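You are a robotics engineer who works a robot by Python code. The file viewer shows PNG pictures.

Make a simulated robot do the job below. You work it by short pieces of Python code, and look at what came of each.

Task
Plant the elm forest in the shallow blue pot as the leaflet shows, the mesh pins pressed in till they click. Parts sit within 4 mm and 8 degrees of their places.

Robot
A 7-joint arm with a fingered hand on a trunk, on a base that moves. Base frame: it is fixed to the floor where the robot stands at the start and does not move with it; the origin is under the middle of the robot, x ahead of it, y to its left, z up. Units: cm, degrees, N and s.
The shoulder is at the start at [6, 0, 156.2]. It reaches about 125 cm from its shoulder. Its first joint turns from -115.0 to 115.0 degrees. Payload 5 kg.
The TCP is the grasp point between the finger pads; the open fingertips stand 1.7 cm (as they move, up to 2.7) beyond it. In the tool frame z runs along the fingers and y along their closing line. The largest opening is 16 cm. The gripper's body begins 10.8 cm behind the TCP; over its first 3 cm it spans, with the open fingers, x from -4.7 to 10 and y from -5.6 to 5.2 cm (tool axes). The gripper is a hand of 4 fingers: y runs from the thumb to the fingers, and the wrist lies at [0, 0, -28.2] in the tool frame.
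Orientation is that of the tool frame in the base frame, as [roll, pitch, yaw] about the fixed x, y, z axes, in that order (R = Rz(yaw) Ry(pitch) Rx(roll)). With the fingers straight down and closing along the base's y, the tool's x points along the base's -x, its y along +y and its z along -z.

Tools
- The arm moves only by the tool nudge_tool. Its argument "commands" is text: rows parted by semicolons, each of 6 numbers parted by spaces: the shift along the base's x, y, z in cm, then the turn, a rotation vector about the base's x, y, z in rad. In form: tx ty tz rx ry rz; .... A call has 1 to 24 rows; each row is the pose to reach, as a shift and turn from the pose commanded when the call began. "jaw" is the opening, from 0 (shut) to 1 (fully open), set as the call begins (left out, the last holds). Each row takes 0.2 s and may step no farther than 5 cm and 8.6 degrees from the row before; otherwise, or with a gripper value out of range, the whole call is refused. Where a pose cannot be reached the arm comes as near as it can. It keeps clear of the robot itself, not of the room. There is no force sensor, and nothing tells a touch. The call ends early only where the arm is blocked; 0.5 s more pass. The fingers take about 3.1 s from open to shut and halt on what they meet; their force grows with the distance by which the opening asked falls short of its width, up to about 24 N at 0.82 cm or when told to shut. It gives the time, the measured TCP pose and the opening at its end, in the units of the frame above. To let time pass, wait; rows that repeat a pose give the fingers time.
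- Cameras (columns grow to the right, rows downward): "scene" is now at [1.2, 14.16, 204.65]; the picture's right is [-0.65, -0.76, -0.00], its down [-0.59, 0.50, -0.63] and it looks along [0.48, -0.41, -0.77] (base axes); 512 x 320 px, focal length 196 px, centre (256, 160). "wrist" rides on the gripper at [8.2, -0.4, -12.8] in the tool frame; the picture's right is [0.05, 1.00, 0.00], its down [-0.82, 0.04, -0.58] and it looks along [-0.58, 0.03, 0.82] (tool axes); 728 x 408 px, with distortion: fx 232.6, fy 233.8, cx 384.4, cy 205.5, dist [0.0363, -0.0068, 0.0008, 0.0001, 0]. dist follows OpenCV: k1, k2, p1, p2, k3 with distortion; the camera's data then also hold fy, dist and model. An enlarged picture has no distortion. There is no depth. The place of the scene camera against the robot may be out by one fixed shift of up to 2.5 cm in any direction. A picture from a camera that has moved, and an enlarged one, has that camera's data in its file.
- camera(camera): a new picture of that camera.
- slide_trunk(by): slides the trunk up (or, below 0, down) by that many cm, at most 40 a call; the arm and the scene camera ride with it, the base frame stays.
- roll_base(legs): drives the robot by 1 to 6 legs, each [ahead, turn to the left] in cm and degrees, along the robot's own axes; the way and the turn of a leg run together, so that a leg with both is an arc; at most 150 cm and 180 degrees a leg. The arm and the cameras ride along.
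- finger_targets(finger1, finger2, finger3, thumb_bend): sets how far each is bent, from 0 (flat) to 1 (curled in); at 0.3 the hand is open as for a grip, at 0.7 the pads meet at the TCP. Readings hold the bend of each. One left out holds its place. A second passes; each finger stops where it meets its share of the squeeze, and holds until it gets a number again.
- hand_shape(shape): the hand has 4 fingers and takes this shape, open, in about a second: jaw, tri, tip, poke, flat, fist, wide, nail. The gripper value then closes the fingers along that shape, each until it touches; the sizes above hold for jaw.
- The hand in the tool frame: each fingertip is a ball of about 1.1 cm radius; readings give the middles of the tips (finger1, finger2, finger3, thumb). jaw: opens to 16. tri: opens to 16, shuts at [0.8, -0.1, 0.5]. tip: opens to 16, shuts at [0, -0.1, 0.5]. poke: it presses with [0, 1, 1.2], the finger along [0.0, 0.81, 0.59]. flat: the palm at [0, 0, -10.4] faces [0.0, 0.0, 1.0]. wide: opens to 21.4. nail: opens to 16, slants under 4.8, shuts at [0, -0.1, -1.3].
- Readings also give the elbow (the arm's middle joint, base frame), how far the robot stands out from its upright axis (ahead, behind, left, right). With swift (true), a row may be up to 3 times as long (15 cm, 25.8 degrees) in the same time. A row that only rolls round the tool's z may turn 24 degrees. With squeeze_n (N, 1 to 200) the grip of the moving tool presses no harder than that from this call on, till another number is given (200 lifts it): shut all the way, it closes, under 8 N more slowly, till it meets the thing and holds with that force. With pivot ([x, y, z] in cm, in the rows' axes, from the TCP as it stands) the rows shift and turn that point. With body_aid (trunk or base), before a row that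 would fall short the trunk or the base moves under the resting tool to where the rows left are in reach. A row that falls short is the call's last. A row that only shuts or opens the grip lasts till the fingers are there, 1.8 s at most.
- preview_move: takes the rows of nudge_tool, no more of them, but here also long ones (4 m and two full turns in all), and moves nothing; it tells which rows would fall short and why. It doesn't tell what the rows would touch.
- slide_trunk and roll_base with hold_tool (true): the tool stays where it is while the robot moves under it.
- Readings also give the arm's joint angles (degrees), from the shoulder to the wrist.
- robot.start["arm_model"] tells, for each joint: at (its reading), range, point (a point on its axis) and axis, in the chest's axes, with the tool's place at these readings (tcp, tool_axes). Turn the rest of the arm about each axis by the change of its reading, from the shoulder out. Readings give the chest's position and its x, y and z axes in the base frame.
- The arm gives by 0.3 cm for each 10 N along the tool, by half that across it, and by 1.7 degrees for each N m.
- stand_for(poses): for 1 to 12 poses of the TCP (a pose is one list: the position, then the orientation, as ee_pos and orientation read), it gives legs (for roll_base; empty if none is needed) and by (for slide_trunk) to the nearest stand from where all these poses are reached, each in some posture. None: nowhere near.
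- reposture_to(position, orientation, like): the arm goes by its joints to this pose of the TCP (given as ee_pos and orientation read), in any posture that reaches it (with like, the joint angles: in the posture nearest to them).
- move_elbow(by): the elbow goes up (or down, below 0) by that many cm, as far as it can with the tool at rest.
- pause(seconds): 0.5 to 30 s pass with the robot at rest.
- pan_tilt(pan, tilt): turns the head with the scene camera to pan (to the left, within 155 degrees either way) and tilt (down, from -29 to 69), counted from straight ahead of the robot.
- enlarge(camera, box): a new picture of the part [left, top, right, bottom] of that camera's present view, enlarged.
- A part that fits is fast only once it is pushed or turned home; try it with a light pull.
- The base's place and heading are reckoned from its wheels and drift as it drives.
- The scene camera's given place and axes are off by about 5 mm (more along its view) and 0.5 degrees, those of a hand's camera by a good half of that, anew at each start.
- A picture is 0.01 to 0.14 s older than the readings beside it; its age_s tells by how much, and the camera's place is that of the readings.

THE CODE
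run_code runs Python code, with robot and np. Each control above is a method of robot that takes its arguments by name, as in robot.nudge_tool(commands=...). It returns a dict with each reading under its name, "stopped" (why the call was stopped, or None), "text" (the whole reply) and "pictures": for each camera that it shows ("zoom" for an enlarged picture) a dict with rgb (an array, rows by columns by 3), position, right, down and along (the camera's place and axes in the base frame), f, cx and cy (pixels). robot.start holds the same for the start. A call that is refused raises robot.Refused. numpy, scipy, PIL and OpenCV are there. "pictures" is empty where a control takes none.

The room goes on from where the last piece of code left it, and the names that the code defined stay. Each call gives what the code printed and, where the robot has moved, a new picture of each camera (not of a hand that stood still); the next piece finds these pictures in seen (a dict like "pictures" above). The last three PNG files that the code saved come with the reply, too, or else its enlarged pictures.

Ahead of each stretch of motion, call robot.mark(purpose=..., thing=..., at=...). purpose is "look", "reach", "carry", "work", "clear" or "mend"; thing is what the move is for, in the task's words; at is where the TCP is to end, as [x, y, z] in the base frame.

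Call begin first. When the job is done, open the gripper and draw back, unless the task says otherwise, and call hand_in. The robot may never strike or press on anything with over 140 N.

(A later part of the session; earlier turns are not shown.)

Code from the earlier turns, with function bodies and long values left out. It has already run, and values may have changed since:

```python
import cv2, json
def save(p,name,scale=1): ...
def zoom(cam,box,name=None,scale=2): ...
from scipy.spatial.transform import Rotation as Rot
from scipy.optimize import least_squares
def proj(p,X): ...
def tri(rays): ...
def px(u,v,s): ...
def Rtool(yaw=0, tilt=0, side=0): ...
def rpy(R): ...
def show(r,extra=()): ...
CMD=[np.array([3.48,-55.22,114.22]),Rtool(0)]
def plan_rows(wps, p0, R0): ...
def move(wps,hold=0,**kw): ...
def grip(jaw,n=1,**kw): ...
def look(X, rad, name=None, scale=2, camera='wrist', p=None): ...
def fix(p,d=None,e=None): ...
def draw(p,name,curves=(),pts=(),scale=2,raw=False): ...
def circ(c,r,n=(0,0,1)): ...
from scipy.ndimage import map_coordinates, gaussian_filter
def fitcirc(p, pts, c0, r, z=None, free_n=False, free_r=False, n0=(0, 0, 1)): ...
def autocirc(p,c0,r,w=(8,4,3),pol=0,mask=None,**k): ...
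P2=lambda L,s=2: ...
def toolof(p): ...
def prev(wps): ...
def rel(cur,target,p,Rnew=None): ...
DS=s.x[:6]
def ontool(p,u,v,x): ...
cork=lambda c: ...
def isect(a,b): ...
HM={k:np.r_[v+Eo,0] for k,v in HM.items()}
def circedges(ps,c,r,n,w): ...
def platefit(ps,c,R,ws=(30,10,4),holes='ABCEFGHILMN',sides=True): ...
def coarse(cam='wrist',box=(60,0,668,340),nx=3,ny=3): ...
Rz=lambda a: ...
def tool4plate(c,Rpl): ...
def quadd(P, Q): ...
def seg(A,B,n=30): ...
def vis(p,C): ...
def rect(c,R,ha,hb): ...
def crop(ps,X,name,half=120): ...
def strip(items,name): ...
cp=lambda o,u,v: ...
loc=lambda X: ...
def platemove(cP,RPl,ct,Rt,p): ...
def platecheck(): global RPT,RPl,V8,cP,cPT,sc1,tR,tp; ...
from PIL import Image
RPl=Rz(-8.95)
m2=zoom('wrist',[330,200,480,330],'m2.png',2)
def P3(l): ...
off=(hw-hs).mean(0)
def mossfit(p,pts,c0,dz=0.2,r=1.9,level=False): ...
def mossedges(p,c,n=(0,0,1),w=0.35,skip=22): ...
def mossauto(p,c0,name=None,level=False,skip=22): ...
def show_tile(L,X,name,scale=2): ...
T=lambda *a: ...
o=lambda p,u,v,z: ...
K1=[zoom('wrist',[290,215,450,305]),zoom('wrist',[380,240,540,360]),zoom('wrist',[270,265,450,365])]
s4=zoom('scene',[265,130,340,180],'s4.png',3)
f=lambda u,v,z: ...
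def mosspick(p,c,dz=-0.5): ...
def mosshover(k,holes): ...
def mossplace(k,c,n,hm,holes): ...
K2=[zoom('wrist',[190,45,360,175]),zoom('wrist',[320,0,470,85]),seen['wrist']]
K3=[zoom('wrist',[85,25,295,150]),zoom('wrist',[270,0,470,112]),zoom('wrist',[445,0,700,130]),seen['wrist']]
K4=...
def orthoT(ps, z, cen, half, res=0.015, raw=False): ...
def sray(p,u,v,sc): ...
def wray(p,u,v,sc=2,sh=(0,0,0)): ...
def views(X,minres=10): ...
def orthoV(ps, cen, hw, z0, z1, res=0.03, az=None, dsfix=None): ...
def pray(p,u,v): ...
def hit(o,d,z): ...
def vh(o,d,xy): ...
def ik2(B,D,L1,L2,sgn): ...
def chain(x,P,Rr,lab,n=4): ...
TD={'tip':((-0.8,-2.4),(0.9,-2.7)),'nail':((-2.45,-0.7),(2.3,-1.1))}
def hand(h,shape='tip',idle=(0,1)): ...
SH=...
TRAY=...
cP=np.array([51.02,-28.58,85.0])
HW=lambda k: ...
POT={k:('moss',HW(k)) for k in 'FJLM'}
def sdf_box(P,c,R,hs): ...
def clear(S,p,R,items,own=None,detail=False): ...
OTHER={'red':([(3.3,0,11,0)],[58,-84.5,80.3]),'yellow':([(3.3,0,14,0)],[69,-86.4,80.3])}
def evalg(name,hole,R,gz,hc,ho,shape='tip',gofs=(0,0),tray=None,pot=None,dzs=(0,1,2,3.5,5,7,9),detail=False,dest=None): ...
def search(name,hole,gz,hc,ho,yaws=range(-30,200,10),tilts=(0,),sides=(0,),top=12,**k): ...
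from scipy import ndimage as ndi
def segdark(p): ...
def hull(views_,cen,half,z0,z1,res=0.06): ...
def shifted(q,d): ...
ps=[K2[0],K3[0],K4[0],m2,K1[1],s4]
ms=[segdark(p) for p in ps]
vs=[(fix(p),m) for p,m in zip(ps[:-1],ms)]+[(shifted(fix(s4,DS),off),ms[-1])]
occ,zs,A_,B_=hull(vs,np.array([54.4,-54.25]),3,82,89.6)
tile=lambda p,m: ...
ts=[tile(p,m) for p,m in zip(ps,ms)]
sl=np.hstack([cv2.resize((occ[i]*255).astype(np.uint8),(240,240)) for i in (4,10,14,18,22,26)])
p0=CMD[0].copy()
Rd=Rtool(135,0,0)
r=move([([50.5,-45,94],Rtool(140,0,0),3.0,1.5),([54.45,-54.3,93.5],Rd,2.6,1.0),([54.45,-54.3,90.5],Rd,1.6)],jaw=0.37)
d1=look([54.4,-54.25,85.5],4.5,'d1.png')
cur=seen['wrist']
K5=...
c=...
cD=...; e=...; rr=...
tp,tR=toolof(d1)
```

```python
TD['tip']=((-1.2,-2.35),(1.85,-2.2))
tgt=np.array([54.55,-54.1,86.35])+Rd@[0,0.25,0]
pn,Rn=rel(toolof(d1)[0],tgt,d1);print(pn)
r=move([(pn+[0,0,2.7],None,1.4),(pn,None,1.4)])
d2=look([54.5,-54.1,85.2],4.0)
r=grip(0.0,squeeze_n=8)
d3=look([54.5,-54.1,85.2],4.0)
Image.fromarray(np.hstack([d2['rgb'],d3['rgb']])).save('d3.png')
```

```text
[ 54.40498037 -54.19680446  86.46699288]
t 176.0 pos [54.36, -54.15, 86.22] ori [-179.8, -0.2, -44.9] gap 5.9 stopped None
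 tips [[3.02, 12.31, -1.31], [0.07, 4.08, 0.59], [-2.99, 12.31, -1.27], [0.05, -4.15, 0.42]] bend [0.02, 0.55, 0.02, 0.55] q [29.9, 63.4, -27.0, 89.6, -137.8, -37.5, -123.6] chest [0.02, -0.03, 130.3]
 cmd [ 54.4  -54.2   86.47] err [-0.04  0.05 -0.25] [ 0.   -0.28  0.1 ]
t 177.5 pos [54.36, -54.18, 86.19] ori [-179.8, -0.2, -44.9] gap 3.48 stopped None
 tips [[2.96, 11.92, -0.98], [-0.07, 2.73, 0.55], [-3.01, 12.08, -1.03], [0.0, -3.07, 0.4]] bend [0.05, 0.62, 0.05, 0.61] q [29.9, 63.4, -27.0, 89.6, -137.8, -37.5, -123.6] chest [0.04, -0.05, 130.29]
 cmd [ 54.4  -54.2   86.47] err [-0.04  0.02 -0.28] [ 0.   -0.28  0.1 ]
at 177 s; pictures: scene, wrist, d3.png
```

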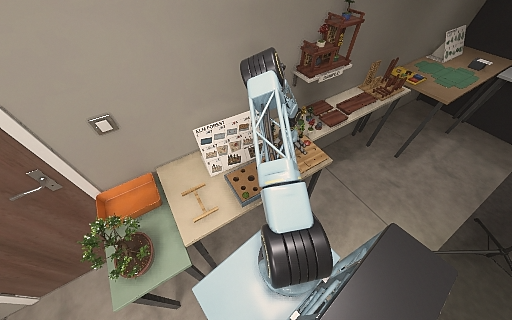

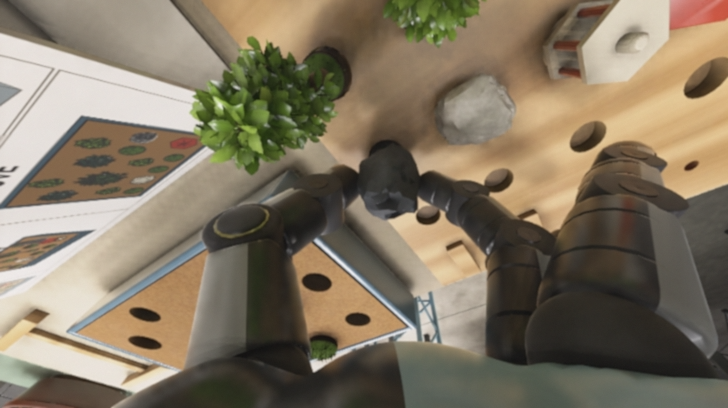

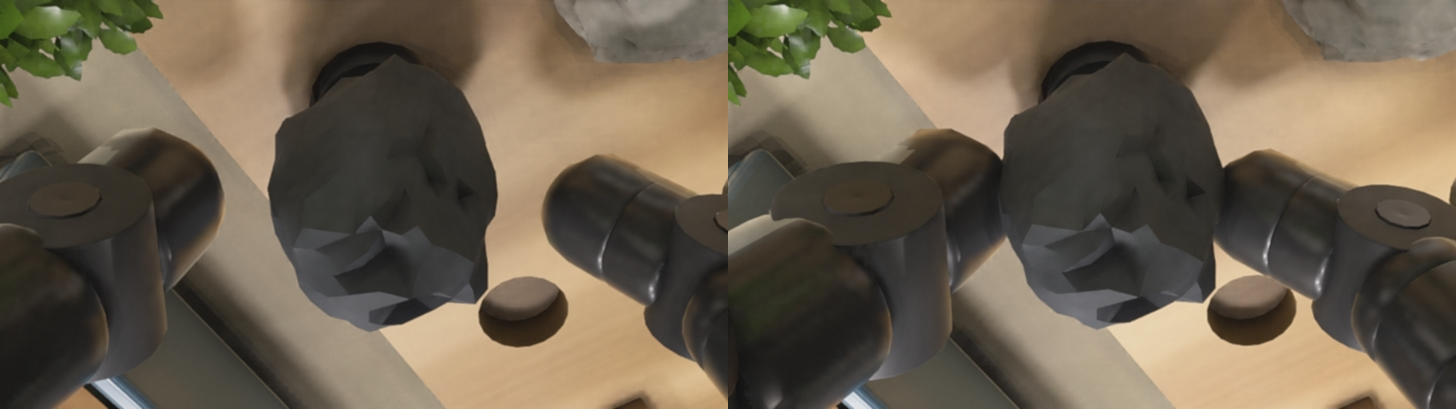

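```python
hG=HW('G');print(hG)
tp3,tR3=toolof(d3)
robot.mark(purpose="carry", thing="dark rock", at=[float(hG[0]),float(hG[1]),89.0])
p0=CMD[0].copy()
r=move([(p0+[0,0,1.8],None,0.9),(p0+[0,0,6.0],None,2.1)])
tp,tR=toolof(robot.camera(camera='wrist')['pictures']['wrist'])
d4=look(tp+tR@tR3.T@(np.array([54.5,-54.1,85.2])-tp3),4.0)
d5=look([54.55,-54.1,81.65],2.2)
Image.fromarray(np.vstack([np.hstack([d3['rgb'],d4['rgb']]),np.hstack([d5['rgb'],d5['rgb']*0])])).save('d3.png')
```

```text
[ 50.6030774  -41.44872821  85.        ]
t 178.8 pos [54.37, -54.22, 92.42] ori [-179.8, -0.2, -44.9] gap 3.21 stopped None
 tips [[3.06, 10.17, 0.28], [-0.04, 2.58, 0.59], [-3.06, 10.22, 0.24], [0.0, -2.92, 0.34]] bend [0.21, 0.63, 0.21, 0.62] q [28.4, 58.3, -29.2, 91.6, -140.3, -40.8, -122.0] chest [0.06, -0.06, 130.27]
 cmd [ 54.4  -54.2   92.47] err [-0.03 -0.02 -0.05] [ 0.   -0.28  0.1 ]
at 179 s; pictures: scene, wrist, d3.png
```

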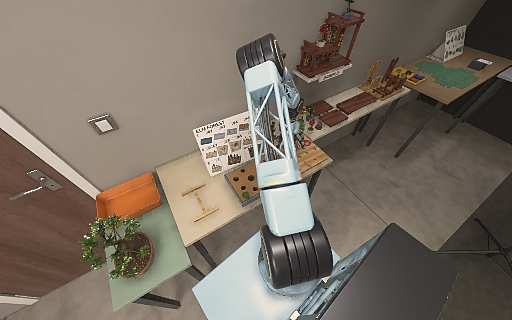

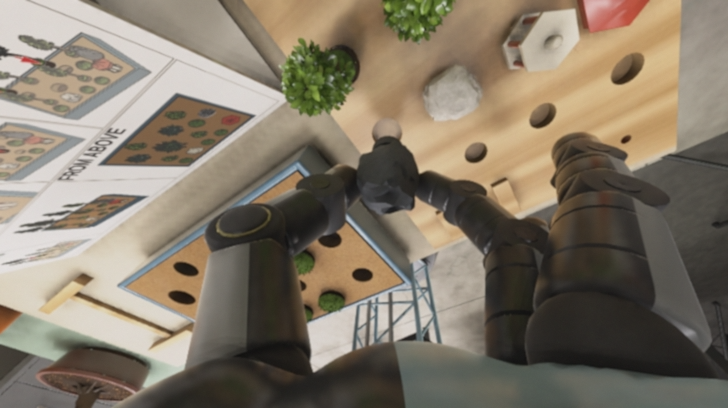

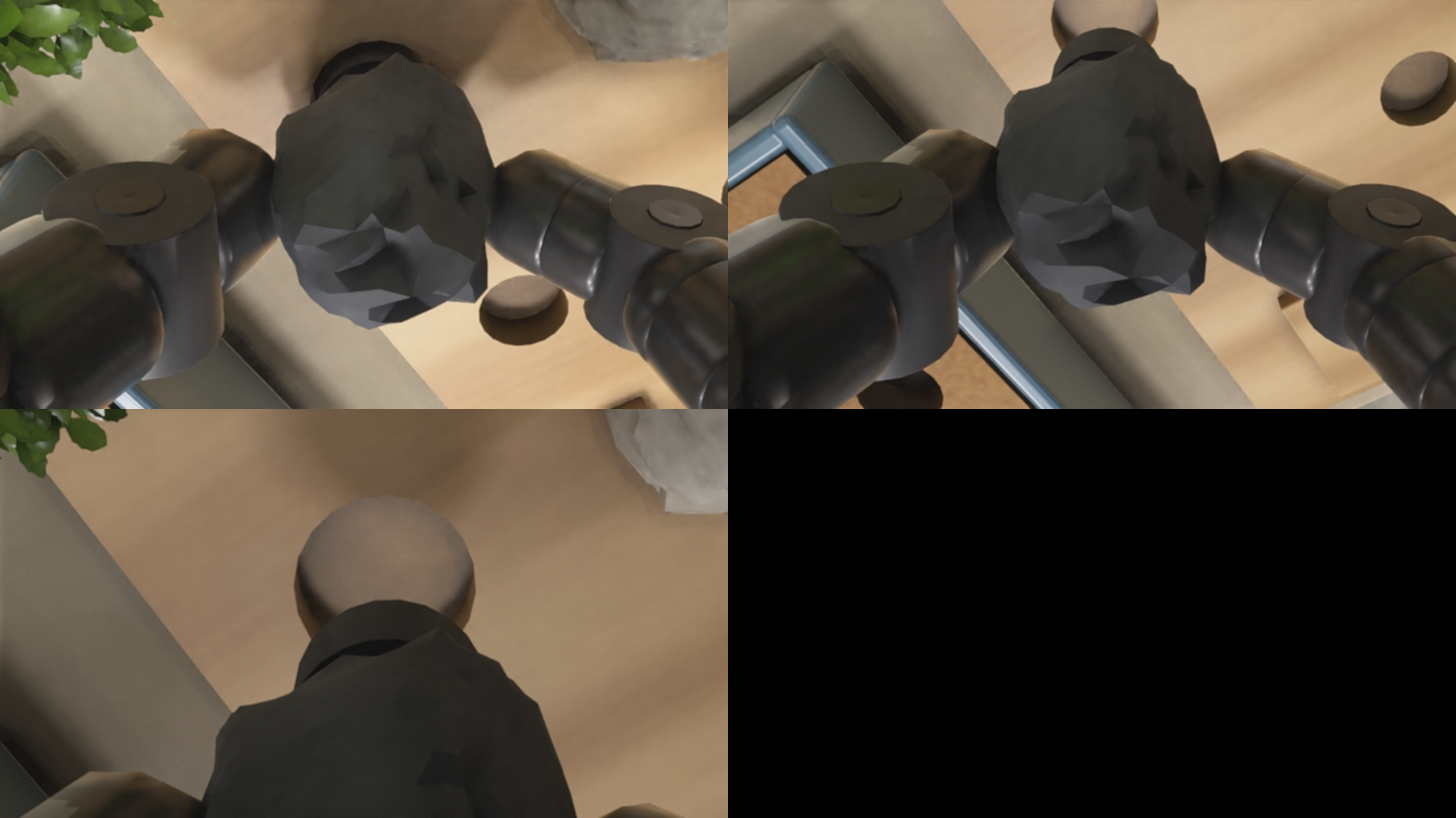

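```python
ofs=tR3.T@(np.array([54.56,-54.1,80.45-0.55])-tp3);print(ofs)
Rd2=Rz(-0.6)@Rd
pn=hG+[0,0,0.7]-Rd2@ofs;print(pn)
p0=CMD[0].copy()
r=move([(p0+[-0.4,1.4,0.4],None,1.5,1),(pn+[0.4,-1.4,0.8],Rd2,2.6,1),(pn,Rd2,1.2)])
tp,tR=toolof(robot.camera(camera='wrist')['pictures']['wrist'])
d6=look(tp+tR@tR3.T@(np.array([54.5,-54.1,85.2])-tp3),4.0,'d6.png')
save(d3,'d3.png',2)
d7=look(hG+[0,0,0.8],2.0,'d7.png')
V=coarse(box=(200,0,640,260),nx=3,ny=3);c1,R1=platefit(V,cP,RPl,ws=(30,10,4),holes='BDIN')
```

```text
[ 0.0685973  -0.17533757  6.46258671]
[ 50.42980848 -41.52239458  92.16258671]
t 180.6 pos [50.51, -41.53, 92.27] ori [-179.8, 0.2, -45.4] gap 3.21 stopped None
 tips [[2.97, 9.48, 0.36], [-0.04, 2.58, 0.59], [-3.03, 9.52, 0.37], [0.0, -2.92, 0.34]] bend [0.27, 0.62, 0.27, 0.62] q [22.5, 50.4, -26.0, 110.8, -135.9, -29.4, -124.6] chest [-0.02, 0.03, 130.27]
 cmd [ 50.43 -41.52  92.16] err [ 0.08 -0.01  0.11] [ 0.28 -0.    0.2 ]
plate [ 51.036 -28.603  85.027] rpy [ 0.2  -0.06 -8.97] n 199 med 0.004 inl 0.98
at 181 s; pictures: scene, wrist, d6.png, d3.png, d7.png
```

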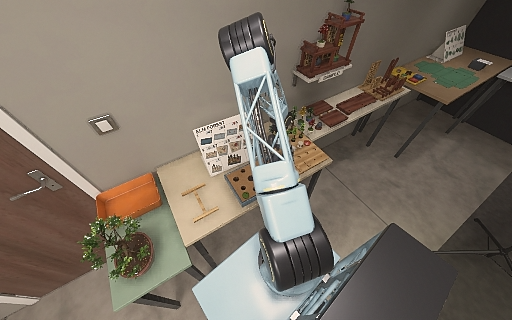

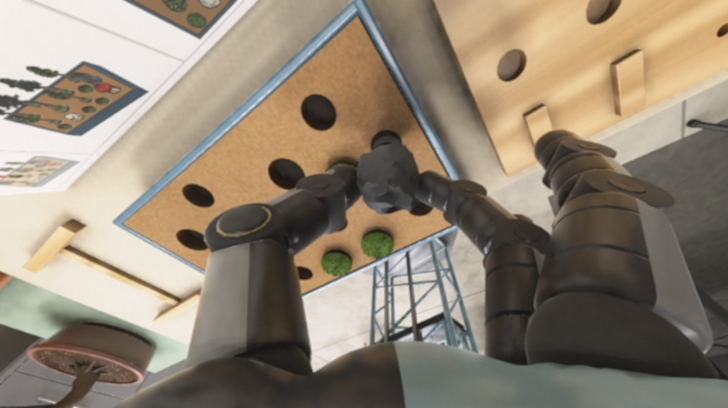

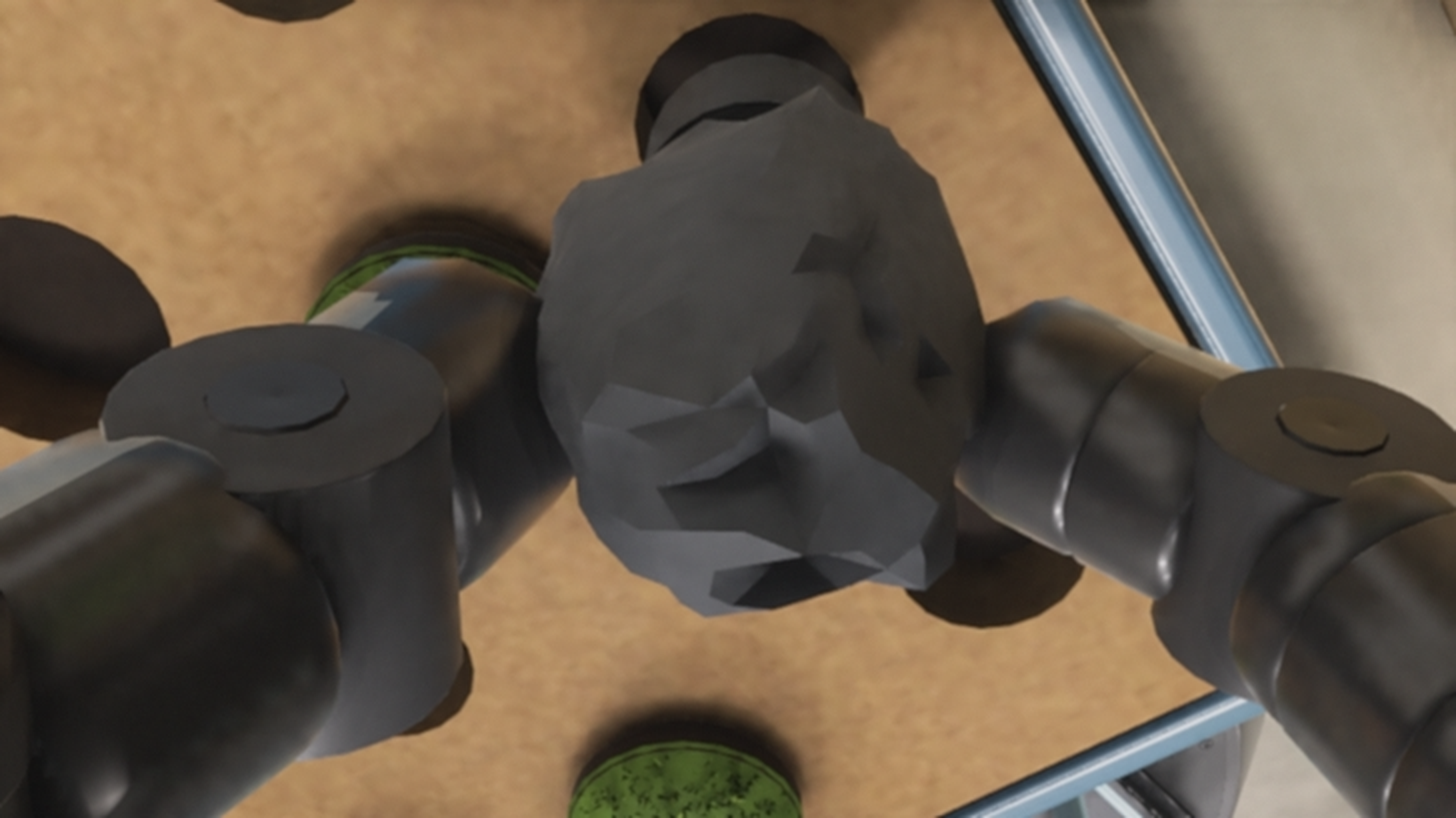

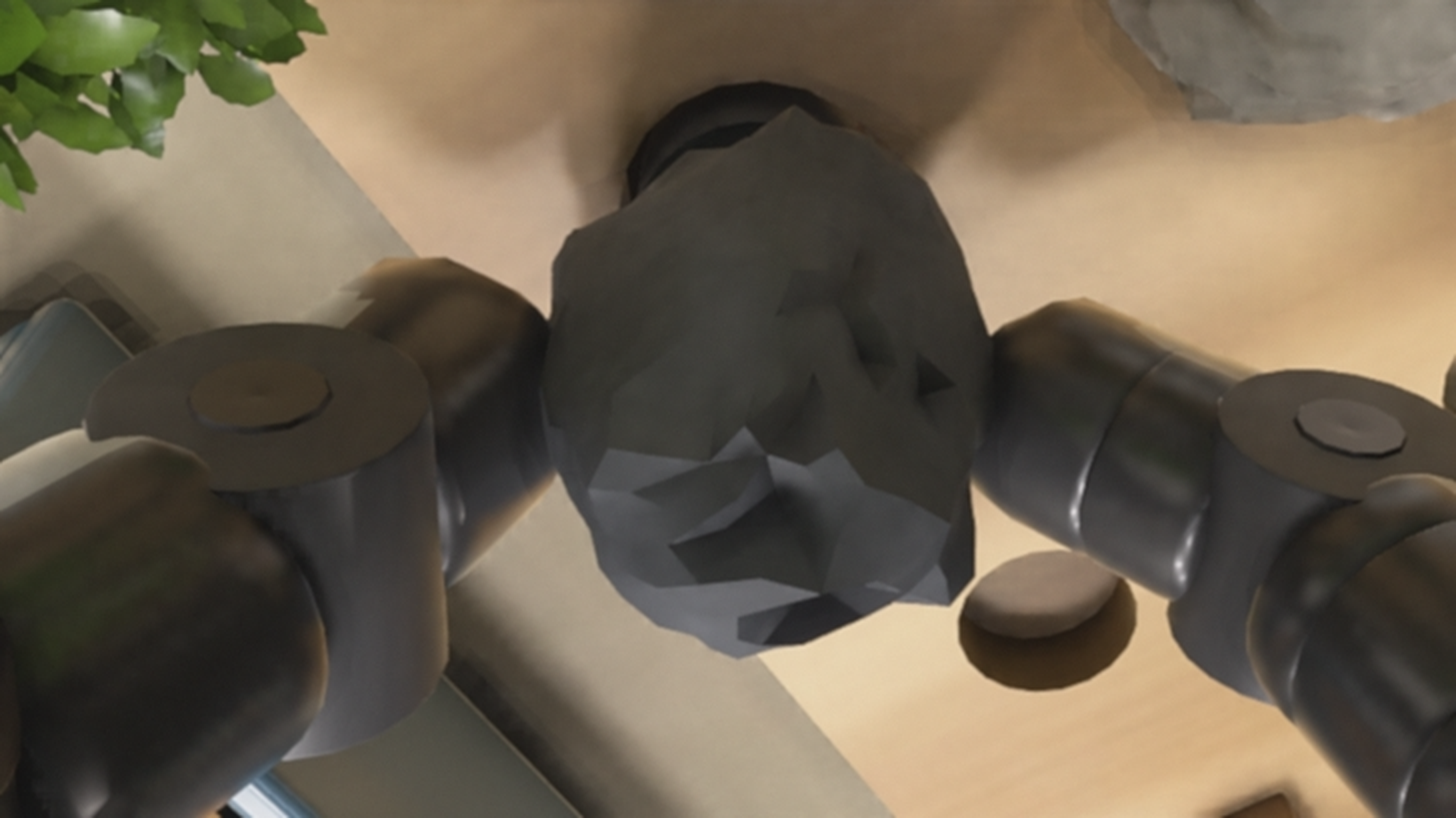

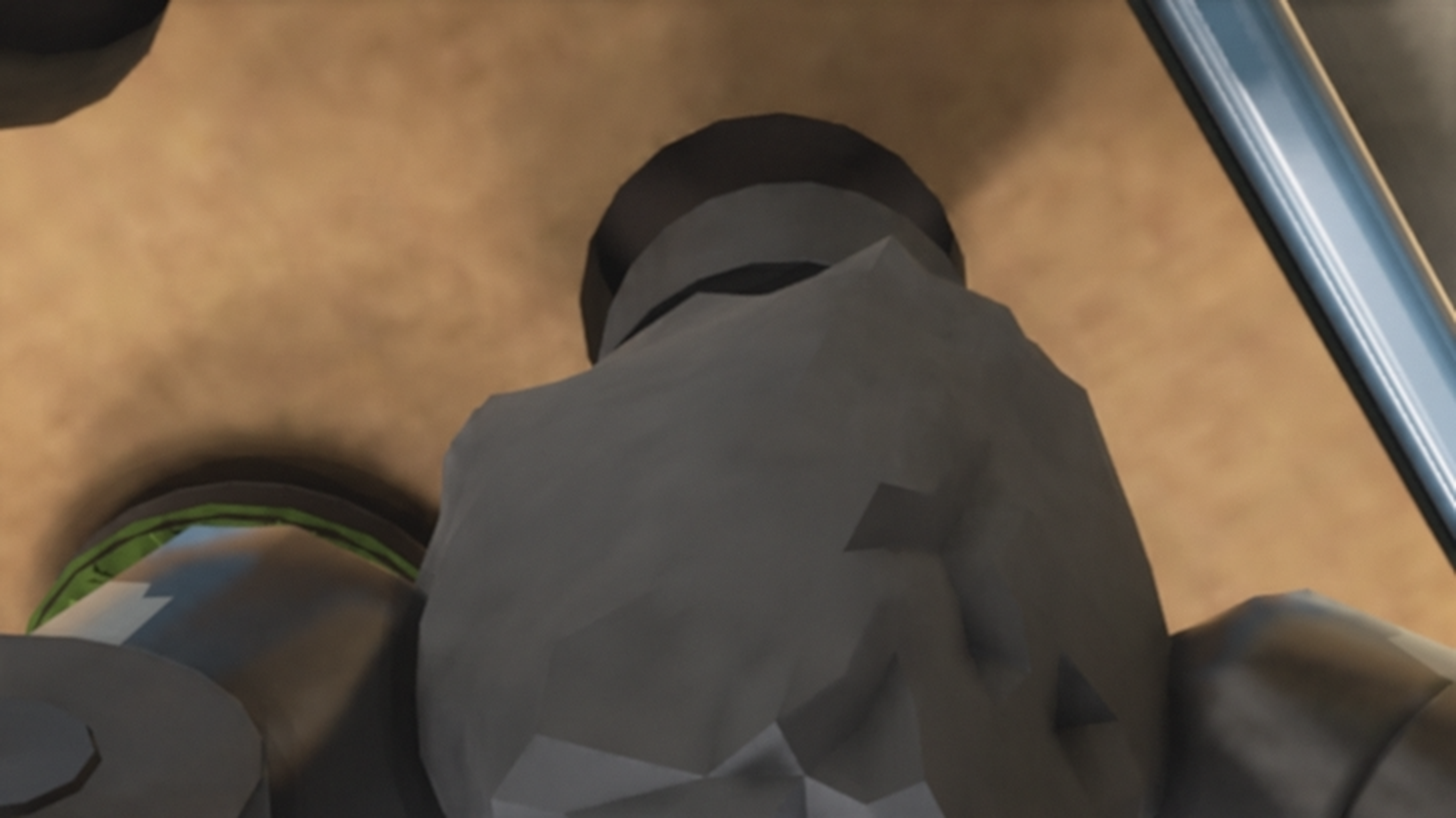

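```python
F3=dict(a=(745,427),b=(768,455),c=(837,449),d=(607,449),e=(589,490),f=(669,545),g=(738,617),h=(949,604),i=(919,356),j=(794,106),k=(574,231),l=(951,523),m=(738,658))
F6=dict(a=(751,376),b=(768,406),c=(838,411),d=(608,384),e=(583,421),f=(658,488),g=(714,571),h=(924,589),i=(920,337),j=(819,86),k=(582,181),l=(937,501),m=(706,615))
F1=dict(a=(721,374),b=(737,397),c=(797,392),d=(603,400),e=(588,436),f=(660,477),g=(717,543),h=(899,539),i=(871,333),j=(767,130),k=(572,248),l=(895,458),m=(718,589))
FK4=dict(a=(241,142),b=(260,172),c=(306,188),d=(158,131),e=(140,155),f=(180,207),g=(225,281),h=(373,341),i=(408,203),l=(372,275))
FK3=dict(a=(208,132),b=(234,170),c=(309,193),d=(97,119),e=(75,149),f=(129,218),g=(213,316),h=(432,384),i=(483,203),l=(415,302))
def bundle(obs_,keys,w=0.08):
    # obs_: list of (picture, dict, scale); the first picture sets the frame, the others may shift
    rays=[{k:wray(p,*uv,sc) for k,uv in F.items()} for p,F,sc in obs_]
    X0=np.array([tri([r[k] for r in rays if k in r])[0] for k in keys])
    def f(x):
        X=x[:X0.size].reshape(-1,3);S=np.vstack([np.zeros(3),x[X0.size:].reshape(-1,3)]);o=[]
        for r,s in zip(rays,S):
            for k,P in zip(keys,X):
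                if k in r: o+=list(np.cross(P-r[k][0]-s,r[k][1])/0.015)
        return np.r_[o,(S-S.mean(0)).ravel()/w]
    s=least_squares(f,np.r_[X0.ravel(),np.zeros(3*len(rays)-3)],loss='soft_l1')
    print('shifts',s.x[X0.size:].round(2),'res',np.abs(s.fun).mean().round(2))
    return dict(zip(keys,s.x[:X0.size].reshape(-1,3)))
def pnp(p,F,M,x0,sc=2):
    ks=[k for k in F if k in M];Pm=np.array([M[k] for k in ks]);uv=np.array([px(*F[k],sc) for k in ks]);q=fix(p)
    f=lambda x:(proj(q,Pm@Rot.from_rotvec(x[3:]).as_matrix().T+x[:3])-uv).ravel()
    s=least_squares(f,np.r_[x0,0,0,0],loss='soft_l1');print('pnp res px',np.abs(s.fun).mean().round(2),'pos',s.x[:3].round(2),'rot',np.degrees(s.x[3:]).round(1))
    return s.x[:3],Rot.from_rotvec(s.x[3:]).as_matrix()
X=bundle([(d1,F1,2),(d3,F3,2),(K4[0],FK4,1),(K3[0],FK3,1)],list(F1))
base=np.array([54.56,-54.09,80.45]);MD={k:v-base for k,v in X.items()};print({k:v.round(2) for k,v in MD.items()})
pnp(d3,F3,MD,base);pr,Rr=pnp(d6,F6,MD,hG+[0,0,0.7]);hm=c1+R1@HM['G'];print(hm)
draw(d7,'d7.png',[circ(pr,1.33,Rr[:,2]),circ(pr+1.8*Rr[:,2],1.33,Rr[:,2]),circ(hm,1.42)])
```

```text
shifts [ 0.    0.06 -0.09  0.14  0.08 -0.1   0.1   0.05 -0.18] res 0.4
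{'a': array([ 1.07, -0.75,  7.95]), 'b': array([ 0.77, -0.71,  7.91]), 'c': array([ 0.43, -1.12,  7.87]), 'd': array([1.49, 0.32, 7.6 ]), 'e': array([1.35, 0.66, 7.68]), 'f': array([0.72, 0.34, 8.08]), 'g': array([-0.16,  0.42,  8.04]), 'h': array([-1.43, -0.79,  7.71]), 'i': array([-0.1 , -1.67,  6.34]), 'j': array([ 1.2 , -1.51,  2.87]), 'k': array([1.64, 1.14, 2.6 ]), 'l': array([-0.66, -1.36,  7.91]), 'm': array([-0.64,  0.84,  7.8 ])}
pnp res px 0.24 pos [ 54.56 -54.14  80.55] rot [ 0.1  0.1 -0.3]
pnp res px 0.48 pos [ 50.59 -41.67  86.2 ] rot [-0.   2.3 -8.6]
[ 50.61489694 -41.47107122  84.98346168]
at 181 s; pictures: d7.png
```

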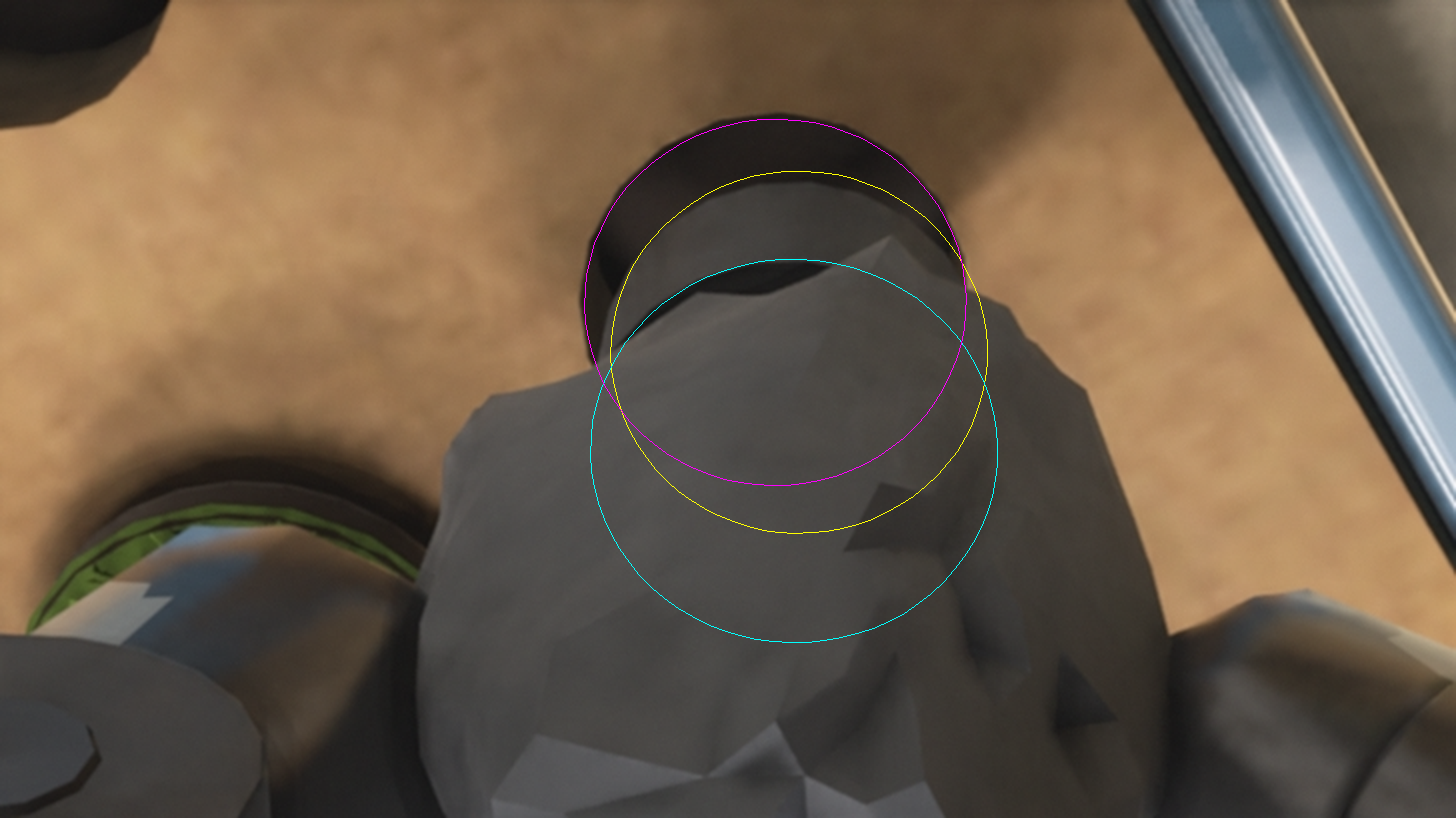

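```python
cb,_,rr,e=fitcirc(d7,P2([(600,355),(612,300),(650,245),(710,200),(760,184),(810,182),(860,193),(910,225),(960,280)]),pr,1.33,z=86.35,free_r=True);print(cb,rr,e)
ct,_,rr,e=fitcirc(d7,P2([(622,343),(660,305),(710,278),(760,265),(800,262),(828,266)]),pr+1.8*Rr[:,2],1.33,z=88.0);print(ct,e)
ch,_,rr,e=autocirc(d7,hm,1.42,z=hm[2],w=(8,4),pol=1,free_r=True,mask=lambda d:d@toolof(d7)[1][:,0]>-0.1);print(ch,rr,e)
dR=Rz(-0.6)@Rr.T
Rn=dR@CMD[1];print(rpy(Rn))
pegb=np.r_[cb[:2],86.2]
pn,Rn=rel(pegb,np.r_[ch[:2],hm[2]+0.25],d7,Rn);print(pn-CMD[0])
p0=CMD[0].copy()
r=move([(pn*0.5+p0*0.5+[0,0,0.1],Rot.from_rotvec(Rot.from_matrix(dR).as_rotvec()*0.6).as_matrix()@CMD[1],1.0),(pn,Rn,1.0)])
d8=look(hG+[0,0,0.8],2.0,'d8.png')
```

```text
[ 50.61968163 -41.61682608  86.35      ] 1.3346801937642805 0.003884862227045538
[ 50.68245978 -41.64558584  88.        ] 0.002610680809853827
[ 50.64079117 -41.47948247  84.98346168] 1.4348545906297725 0.0036831754483325208
[-178.47769725   -1.72961594  -37.64031174]
[-0.21799287  0.08738455 -0.98129457]
t 181.6 pos [50.29, -41.49, 91.21] ori [-178.6, -1.7, -37.6] gap 3.22 stopped None
 tips [[2.97, 9.48, 0.36], [-0.04, 2.58, 0.59], [-3.03, 9.52, 0.37], [0.0, -2.92, 0.34]] bend [0.27, 0.62, 0.27, 0.62] q [26.9, 49.6, -21.0, 112.2, -135.6, -25.1, -134.3] chest [-0.02, 0.02, 130.27]
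 cmd [ 50.21 -41.44  91.18] err [ 0.08 -0.05  0.03] [-0.08  0.1   0.04]
at 182 s; pictures: scene, wrist, d8.png
```

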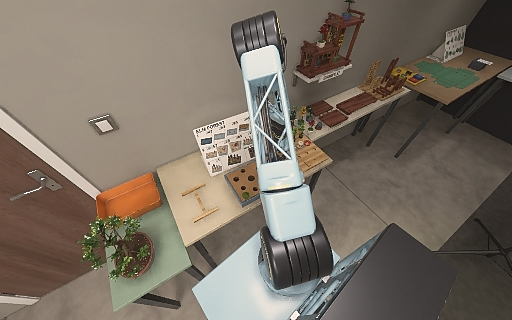

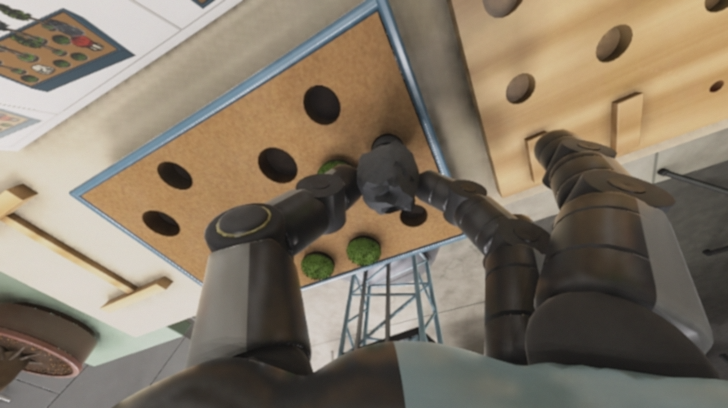

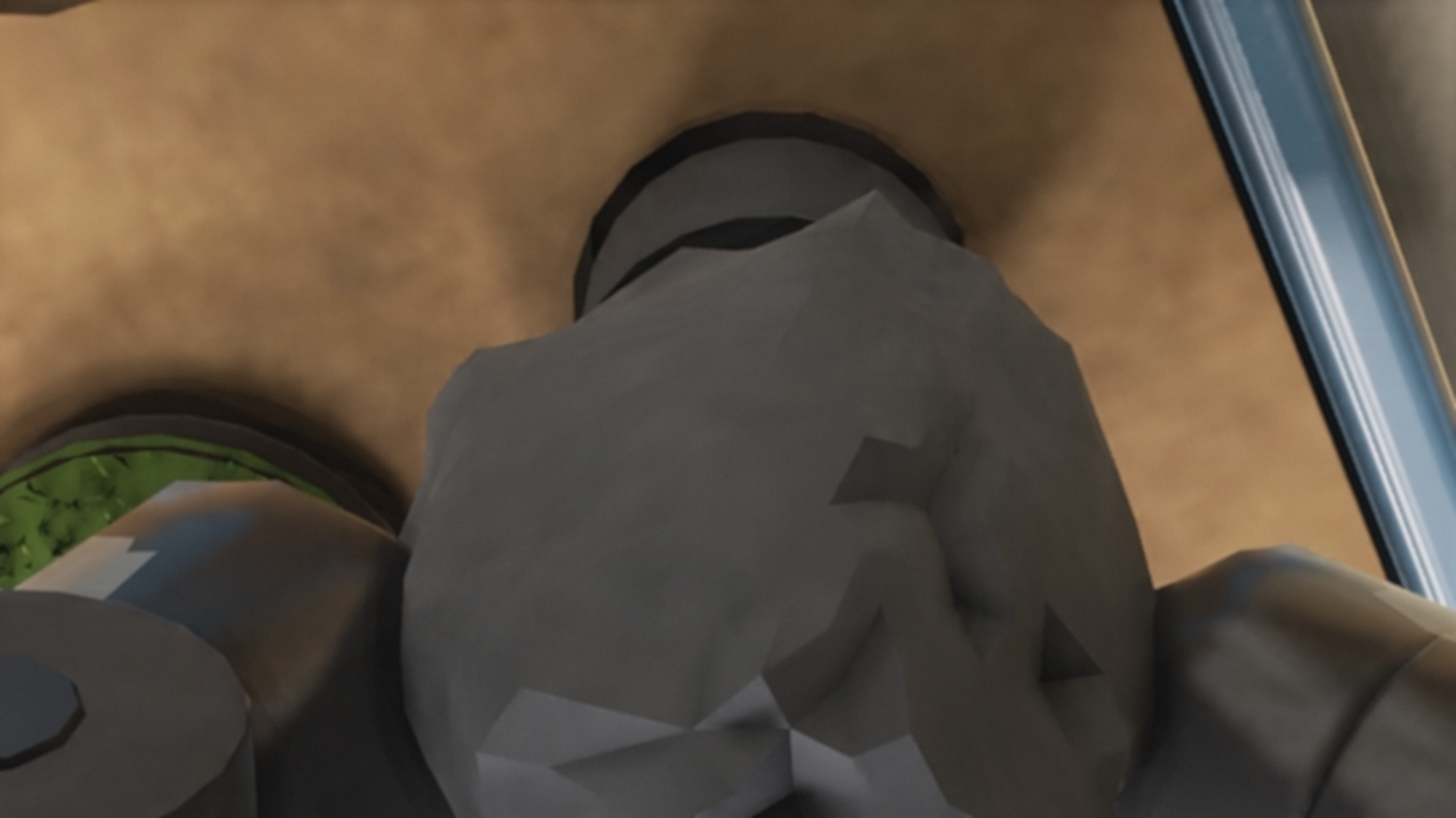

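```python
p0=CMD[0].copy()
r=move([(p0+[0,0,-2.1],None,0.55)])
d9=look(hG+[0,0,2.9],4.0)
robot.mark(purpose="clear", thing="dark rock", at=[50.2,-41.4,95])
r=grip(0.37)
d10=look(hG+[0,0,2.9],4.0,'d10.png')
V=coarse(box=(200,0,640,260),nx=3,ny=3);c1,R1=platefit(V,cP,RPl,ws=(30,10,4),holes='BDIN')
```

```text
t 182.7 pos [50.39, -41.5, 89.06] ori [-178.6, -1.6, -37.7] gap 3.21 stopped None
 tips [[2.97, 9.48, 0.36], [-0.04, 2.58, 0.59], [-3.03, 9.52, 0.37], [0.0, -2.92, 0.34]] bend [0.27, 0.62, 0.27, 0.62] q [28.1, 51.6, -19.5, 111.4, -134.5, -23.5, -135.4] chest [-0.01, 0.02, 130.27]
 cmd [ 50.21 -41.44  89.08] err [ 0.18 -0.06 -0.02] [-0.02  0.18 -0.06]
t 184.2 pos [50.29, -41.54, 89.0] ori [-178.6, -1.7, -37.7] gap 5.92 stopped None
 tips [[2.92, 12.36, -1.3], [0.01, 4.04, 0.49], [-3.02, 12.32, -1.33], [0.06, -4.25, 0.49]] bend [0.03, 0.55, 0.03, 0.55] q [28.2, 51.7, -19.4, 111.4, -134.4, -23.4, -135.5] chest [-0.02, 0.03, 130.27]
 cmd [ 50.21 -41.44  89.08] err [ 0.08 -0.1  -0.08] [-0.08  0.1  -0.06]
plate [ 50.972 -28.606  85.077] rpy [ 0.27  0.03 -9.07] n 206 med 0.006 inl 1.0
at 184 s; pictures: scene, wrist, d10.png
```

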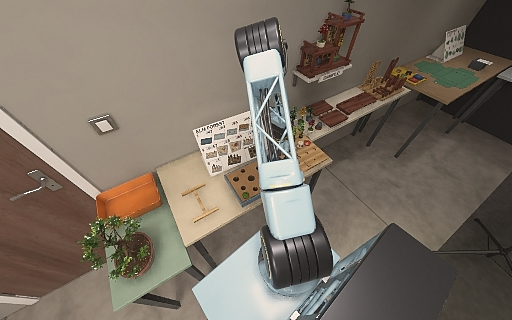

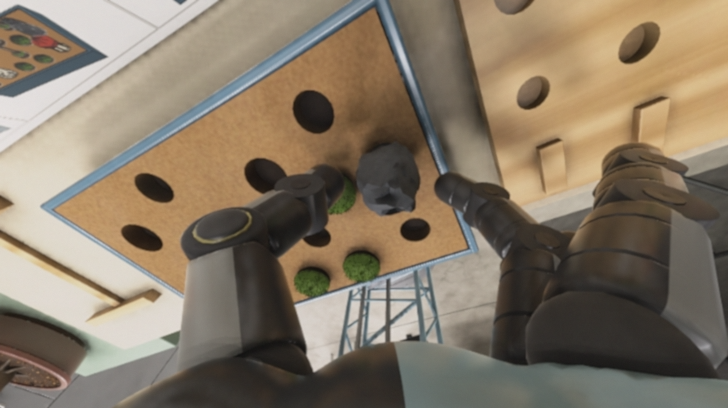

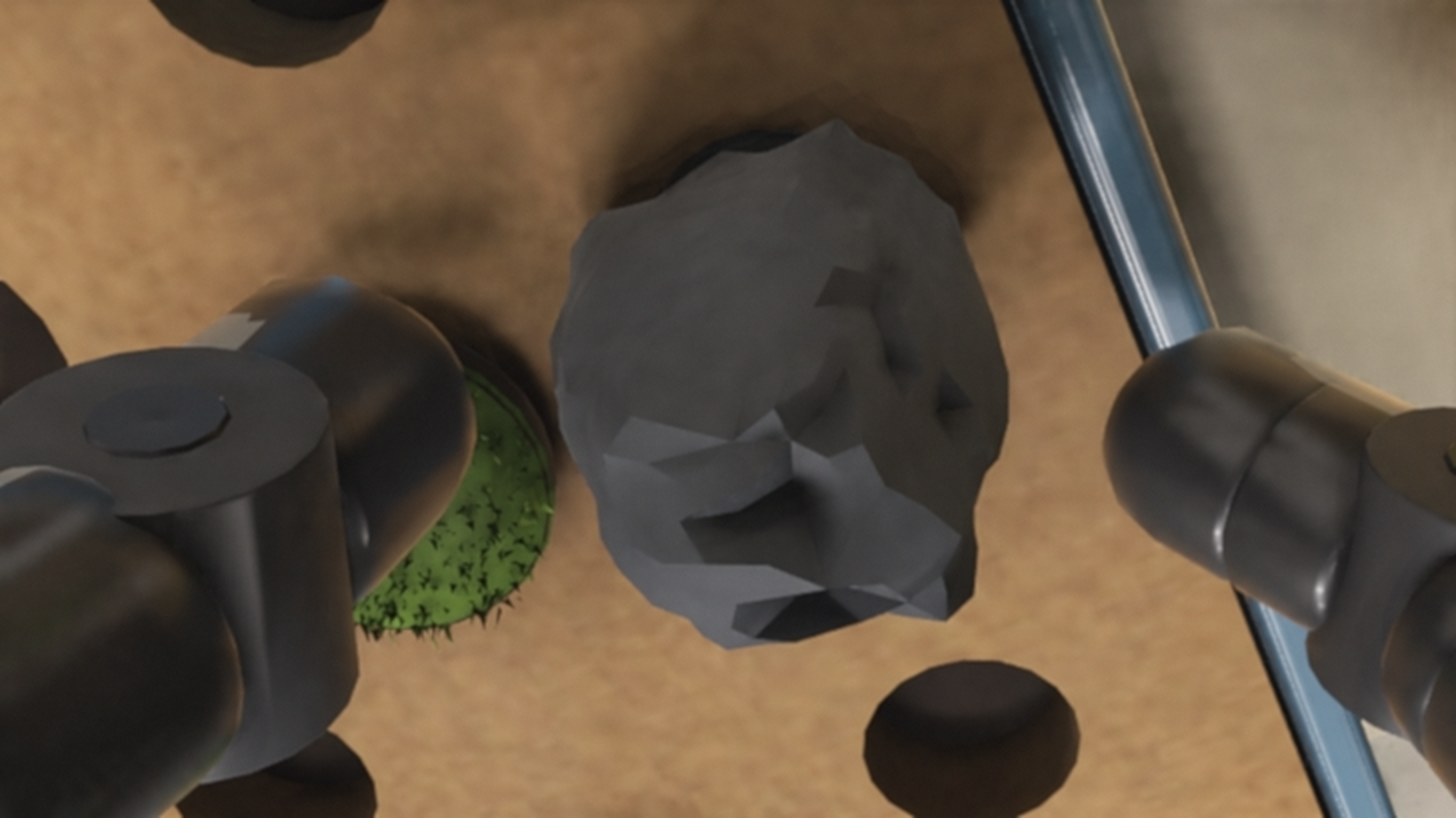

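```python
F10=dict(a=(775,409),b=(792,441),c=(863,445),d=(631,417),e=(606,455),f=(681,523),g=(737,605),h=(946,621),i=(941,371),j=(837,119),k=(604,210),l=(960,536),m=(728,649))
pr,Rr=pnp(d10,F10,MD,hG-[0,0,1.8]);print(pr-(c1+R1@HM['G']))
del TRAY['dark'];POT['G']=('dark',HW('G'))
# white rock hull
def segwhite(p):
    im=gaussian_filter(p['rgb'].astype(float),(1,1,0));R_,G_,B_=im[...,0],im[...,1],im[...,2]
    m=((R_-B_)/(R_+1)<0.215)&(R_>70)&(G_<R_+3)
    return ndi.binary_fill_holes(ndi.binary_closing(ndi.binary_opening(m,iterations=2),iterations=3))
ps=[K3[1],K4[1],K5[2],m2,K1[0],K1[1],s4]
ms=[segwhite(p) for p in ps]
vs=[(fix(p),m) for p,m in zip(ps[:-1],ms)]+[(shifted(fix(s4,DS),off),ms[-1])]
occ,zs,A_,B_=hull(vs,np.array([53.5,-60.7]),3,82,86)
for z,o2 in list(zip(zs,occ)):
    if o2.any(): print(z,'cen',A_[o2].mean().round(2),B_[o2].mean().round(2),'a',A_[o2].min().round(2),A_[o2].max().round(2),'b',B_[o2].min().round(2),B_[o2].max().round(2))
ts=[tile(p,m) for p,m in zip(ps,ms)]
sl=np.hstack([cv2.resize((occ[i]*255).astype(np.uint8),(240,240)) for i in (2,4,6,8,10,12)])
Image.fromarray(np.vstack([np.hstack(ts[:3]),np.hstack(ts[3:6]),np.repeat(sl[...,None],3,2)])).save('a.png')
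```

```text
pnp res px 0.63 pos [ 50.57 -41.6   83.25] rot [-0.1 -0.1 -1.3]
[ 0.04422021 -0.12937188 -1.77069783]
82.0 cen 0.3 0.64 a -1.26 1.5 b -0.36 1.5
82.25 cen 0.19 0.61 a -1.44 1.56 b -0.6 1.68
82.5 cen 0.15 0.57 a -1.62 1.74 b -0.84 1.8
82.75 cen 0.16 0.52 a -1.74 1.8 b -1.08 1.98
83.0 cen 0.2 0.42 a -1.8 1.92 b -1.44 2.1
83.25 cen 0.21 0.3 a -1.62 1.98 b -1.74 2.1
83.5 cen 0.18 0.18 a -1.8 2.04 b -1.98 2.16
83.75 cen 0.16 0.06 a -1.8 2.04 b -1.98 2.1
84.0 cen 0.19 0.02 a -1.68 2.04 b -1.8 1.92
84.25 cen 0.17 0.02 a -1.62 1.98 b -1.62 1.74
84.5 cen 0.12 -0.01 a -1.5 1.86 b -1.44 1.44
84.75 cen 0.04 -0.04 a -1.38 1.68 b -1.26 1.2
85.0 cen -0.07 -0.09 a -1.26 1.38 b -1.08 0.9
85.25 cen -0.19 -0.14 a -1.14 1.08 b -0.9 0.6
85.5 cen -0.34 -0.2 a -1.02 0.66 b -0.72 0.3
85.75 cen -0.57 -0.27 a -0.96 0.06 b -0.54 -0.06
at 184 s; pictures: a.png
```

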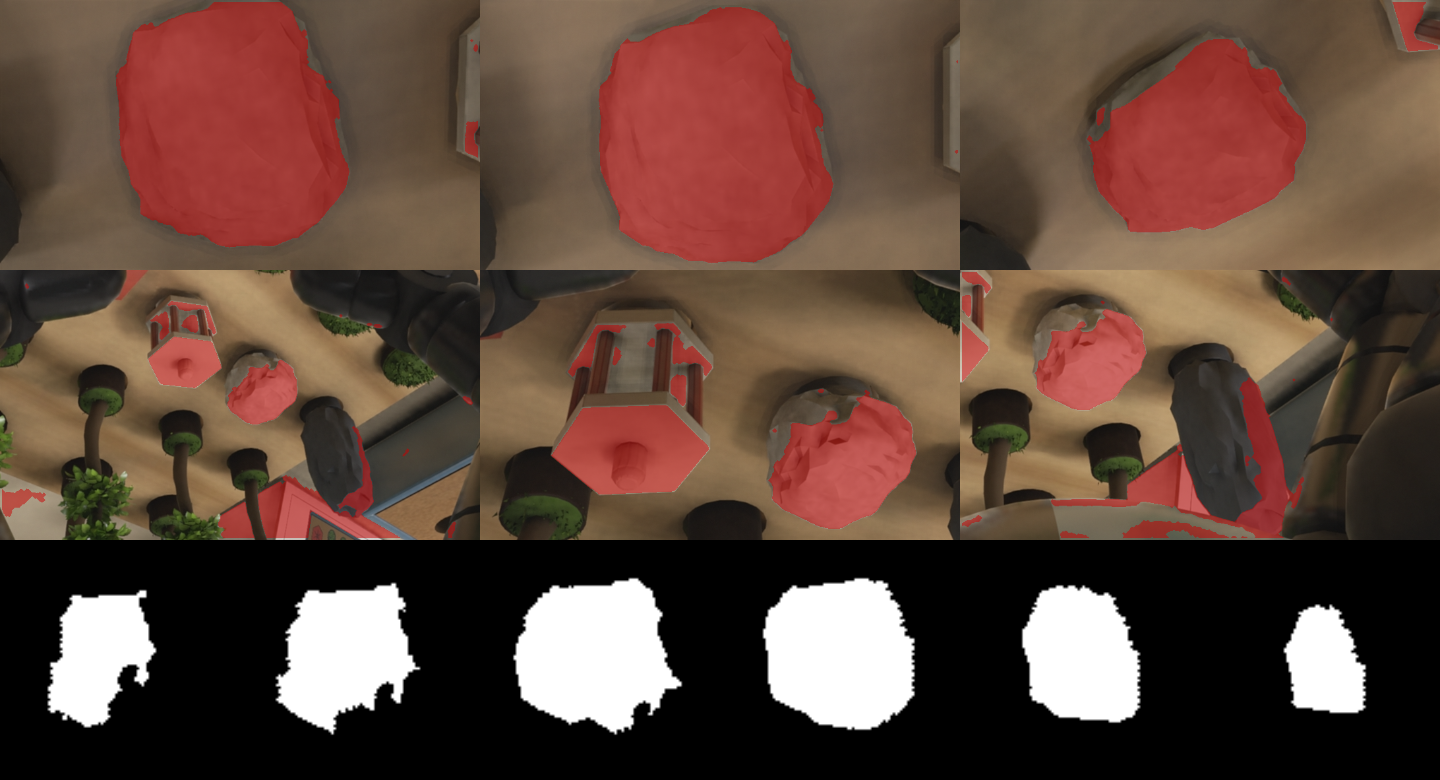

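```python
SH['white']=[(2.25,0,2.5,0),(1.7,2.5,3.3,0)];TRAY['white']=('white',[53.6,-60.7,81.65])
o_=search('white','K',1.7,1.9,2.75,yaws=range(115,165,5),tilts=(-15,-8,0),sides=(0,4,8),dest=HW('K')-[0,0,0.3],top=14)
evalg('white','K',Rtool(135,-8,4),1.7,1.9,2.75,dest=HW('K')-[0,0,0.3],detail=True)
```

```text
(0.16, 135, -8, 0, (0.16, 0.24, 0.22))
(0.12, 135, -15, 0, (0.12, 0.24, 0.22))
(0.12, 130, -15, 0, (0.12, 0.26, 0.22))
(0.01, 140, -8, 4, (0.28, 0.01, 0.24))
(0.01, 140, -15, 4, (0.31, 0.01, 0.25))
(0.01, 135, -15, 4, (0.26, 0.01, 0.25))
(-0.06, 140, -8, 0, (0.42, -0.06, 0.22))
(-0.06, 140, -15, 0, (0.12, -0.06, 0.22))
(-0.08, 140, 0, 0, (0.02, -0.08, 0.22))
(-0.1, 145, -15, 4, (0.31, -0.1, 0.25))
(-0.11, 145, -8, 4, (0.19, -0.11, 0.24))
(-0.12, 115, 0, 0, (-0.12, 0.26, 0.22))
(-0.13, 145, 0, 4, (-0.13, -0.13, 0.24))
(-0.21, 130, -8, 0, (-0.21, 0.26, 0.22))
 pick open [(-0.22, 's1', 1), (0.31, 'tray', 1), (1.08, 'white', 1), (1.09, 'lantern', 2)]
 pick shut [(0.11, 's1', 1), (0.24, 'white', 1), (0.36, 'tray', 1), (1.1, 'lantern', 3)]
 place open [(0.01, 'pot', 1), (0.39, 'L', 2), (1.08, 'white', 1), (1.51, 'J', 1)]
 place shut [(0.06, 'pot', 1), (0.24, 'white', 1), (0.66, 'L', 2), (1.45, 'M', 3)]
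at 184 s; pictures: none, as the robot has not moved
```

```python
def pathclear(wps,S,items,own=None,start=None):
    rows=plan_rows([(w[0],w[1],min(w[2],w[2]))+tuple(w[3:]) for w in wps],*(CMD if start is None else start));best=[]
    pr_=CMD if start is None else start
    for i,(p,R) in enumerate(rows):
        for t in (0.33,0.66,1):
            d=clear(S,pr_[0]*(1-t)+p*t,R,items,own,True);best.append((d[0],i))
        pr_=(p,R)
    best.sort(key=lambda x:x[0][0]);seenk={}
    for (c,k,l),i in best:
        if k not in seenk: seenk[k]=(c,l,i)
    print(len(rows),'rows',list(seenk.items())[:5])
ALL=lambda:{**TRAY,**POT,**OTHER}
Rw=Rtool(140,-8,0);p0=CMD[0].copy()
hov=np.array([53.6,-60.7,86.3])-Rw@[0,-0.15,0.48]
wps=[(p0+[0,0,4.6],None,2.0,0.8),([51.3,-52,94],Rw,3.8,1.5),(hov+[-0.5,0.8,3.5],Rw,3.2,1.0),(hov,Rw,1.8)]
pathclear(wps,hand(2.9,'tip',(0,)),ALL())
robot.mark(purpose="reach", thing="white rock", at=[53.6,-60.7,83.8])
r=move(wps,jaw=0.35)
w1=look([53.6,-60.7,83.2],3.2,'w1.png');print(toolof(w1)[0])
```

```text
10 rows [('G', (0.12, 1, 2)), ('lantern', (0.88, 2, 9)), ('s1', (1.21, 1, 9))]
t 186.7 pos [53.42, -60.78, 86.69] ori [-179.9, -7.8, -40.1] gap 5.61 stopped None
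 tips [[3.02, 12.42, -1.5], [-0.02, 3.82, 0.56], [-2.96, 12.47, -1.51], [0.01, -4.15, 0.4]] bend [0.01, 0.56, 0.01, 0.56] q [37.9, 62.4, -22.0, 88.1, -136.4, -30.4, -135.0] chest [0.11, -0.13, 130.12]
 cmd [ 53.45 -60.77  86.78] err [-0.03 -0.01 -0.09] [ 0.2   0.09 -0.09]
[ 53.35215386 -60.88973618  86.74556185]
at 187 s; pictures: scene, wrist, w1.png
```

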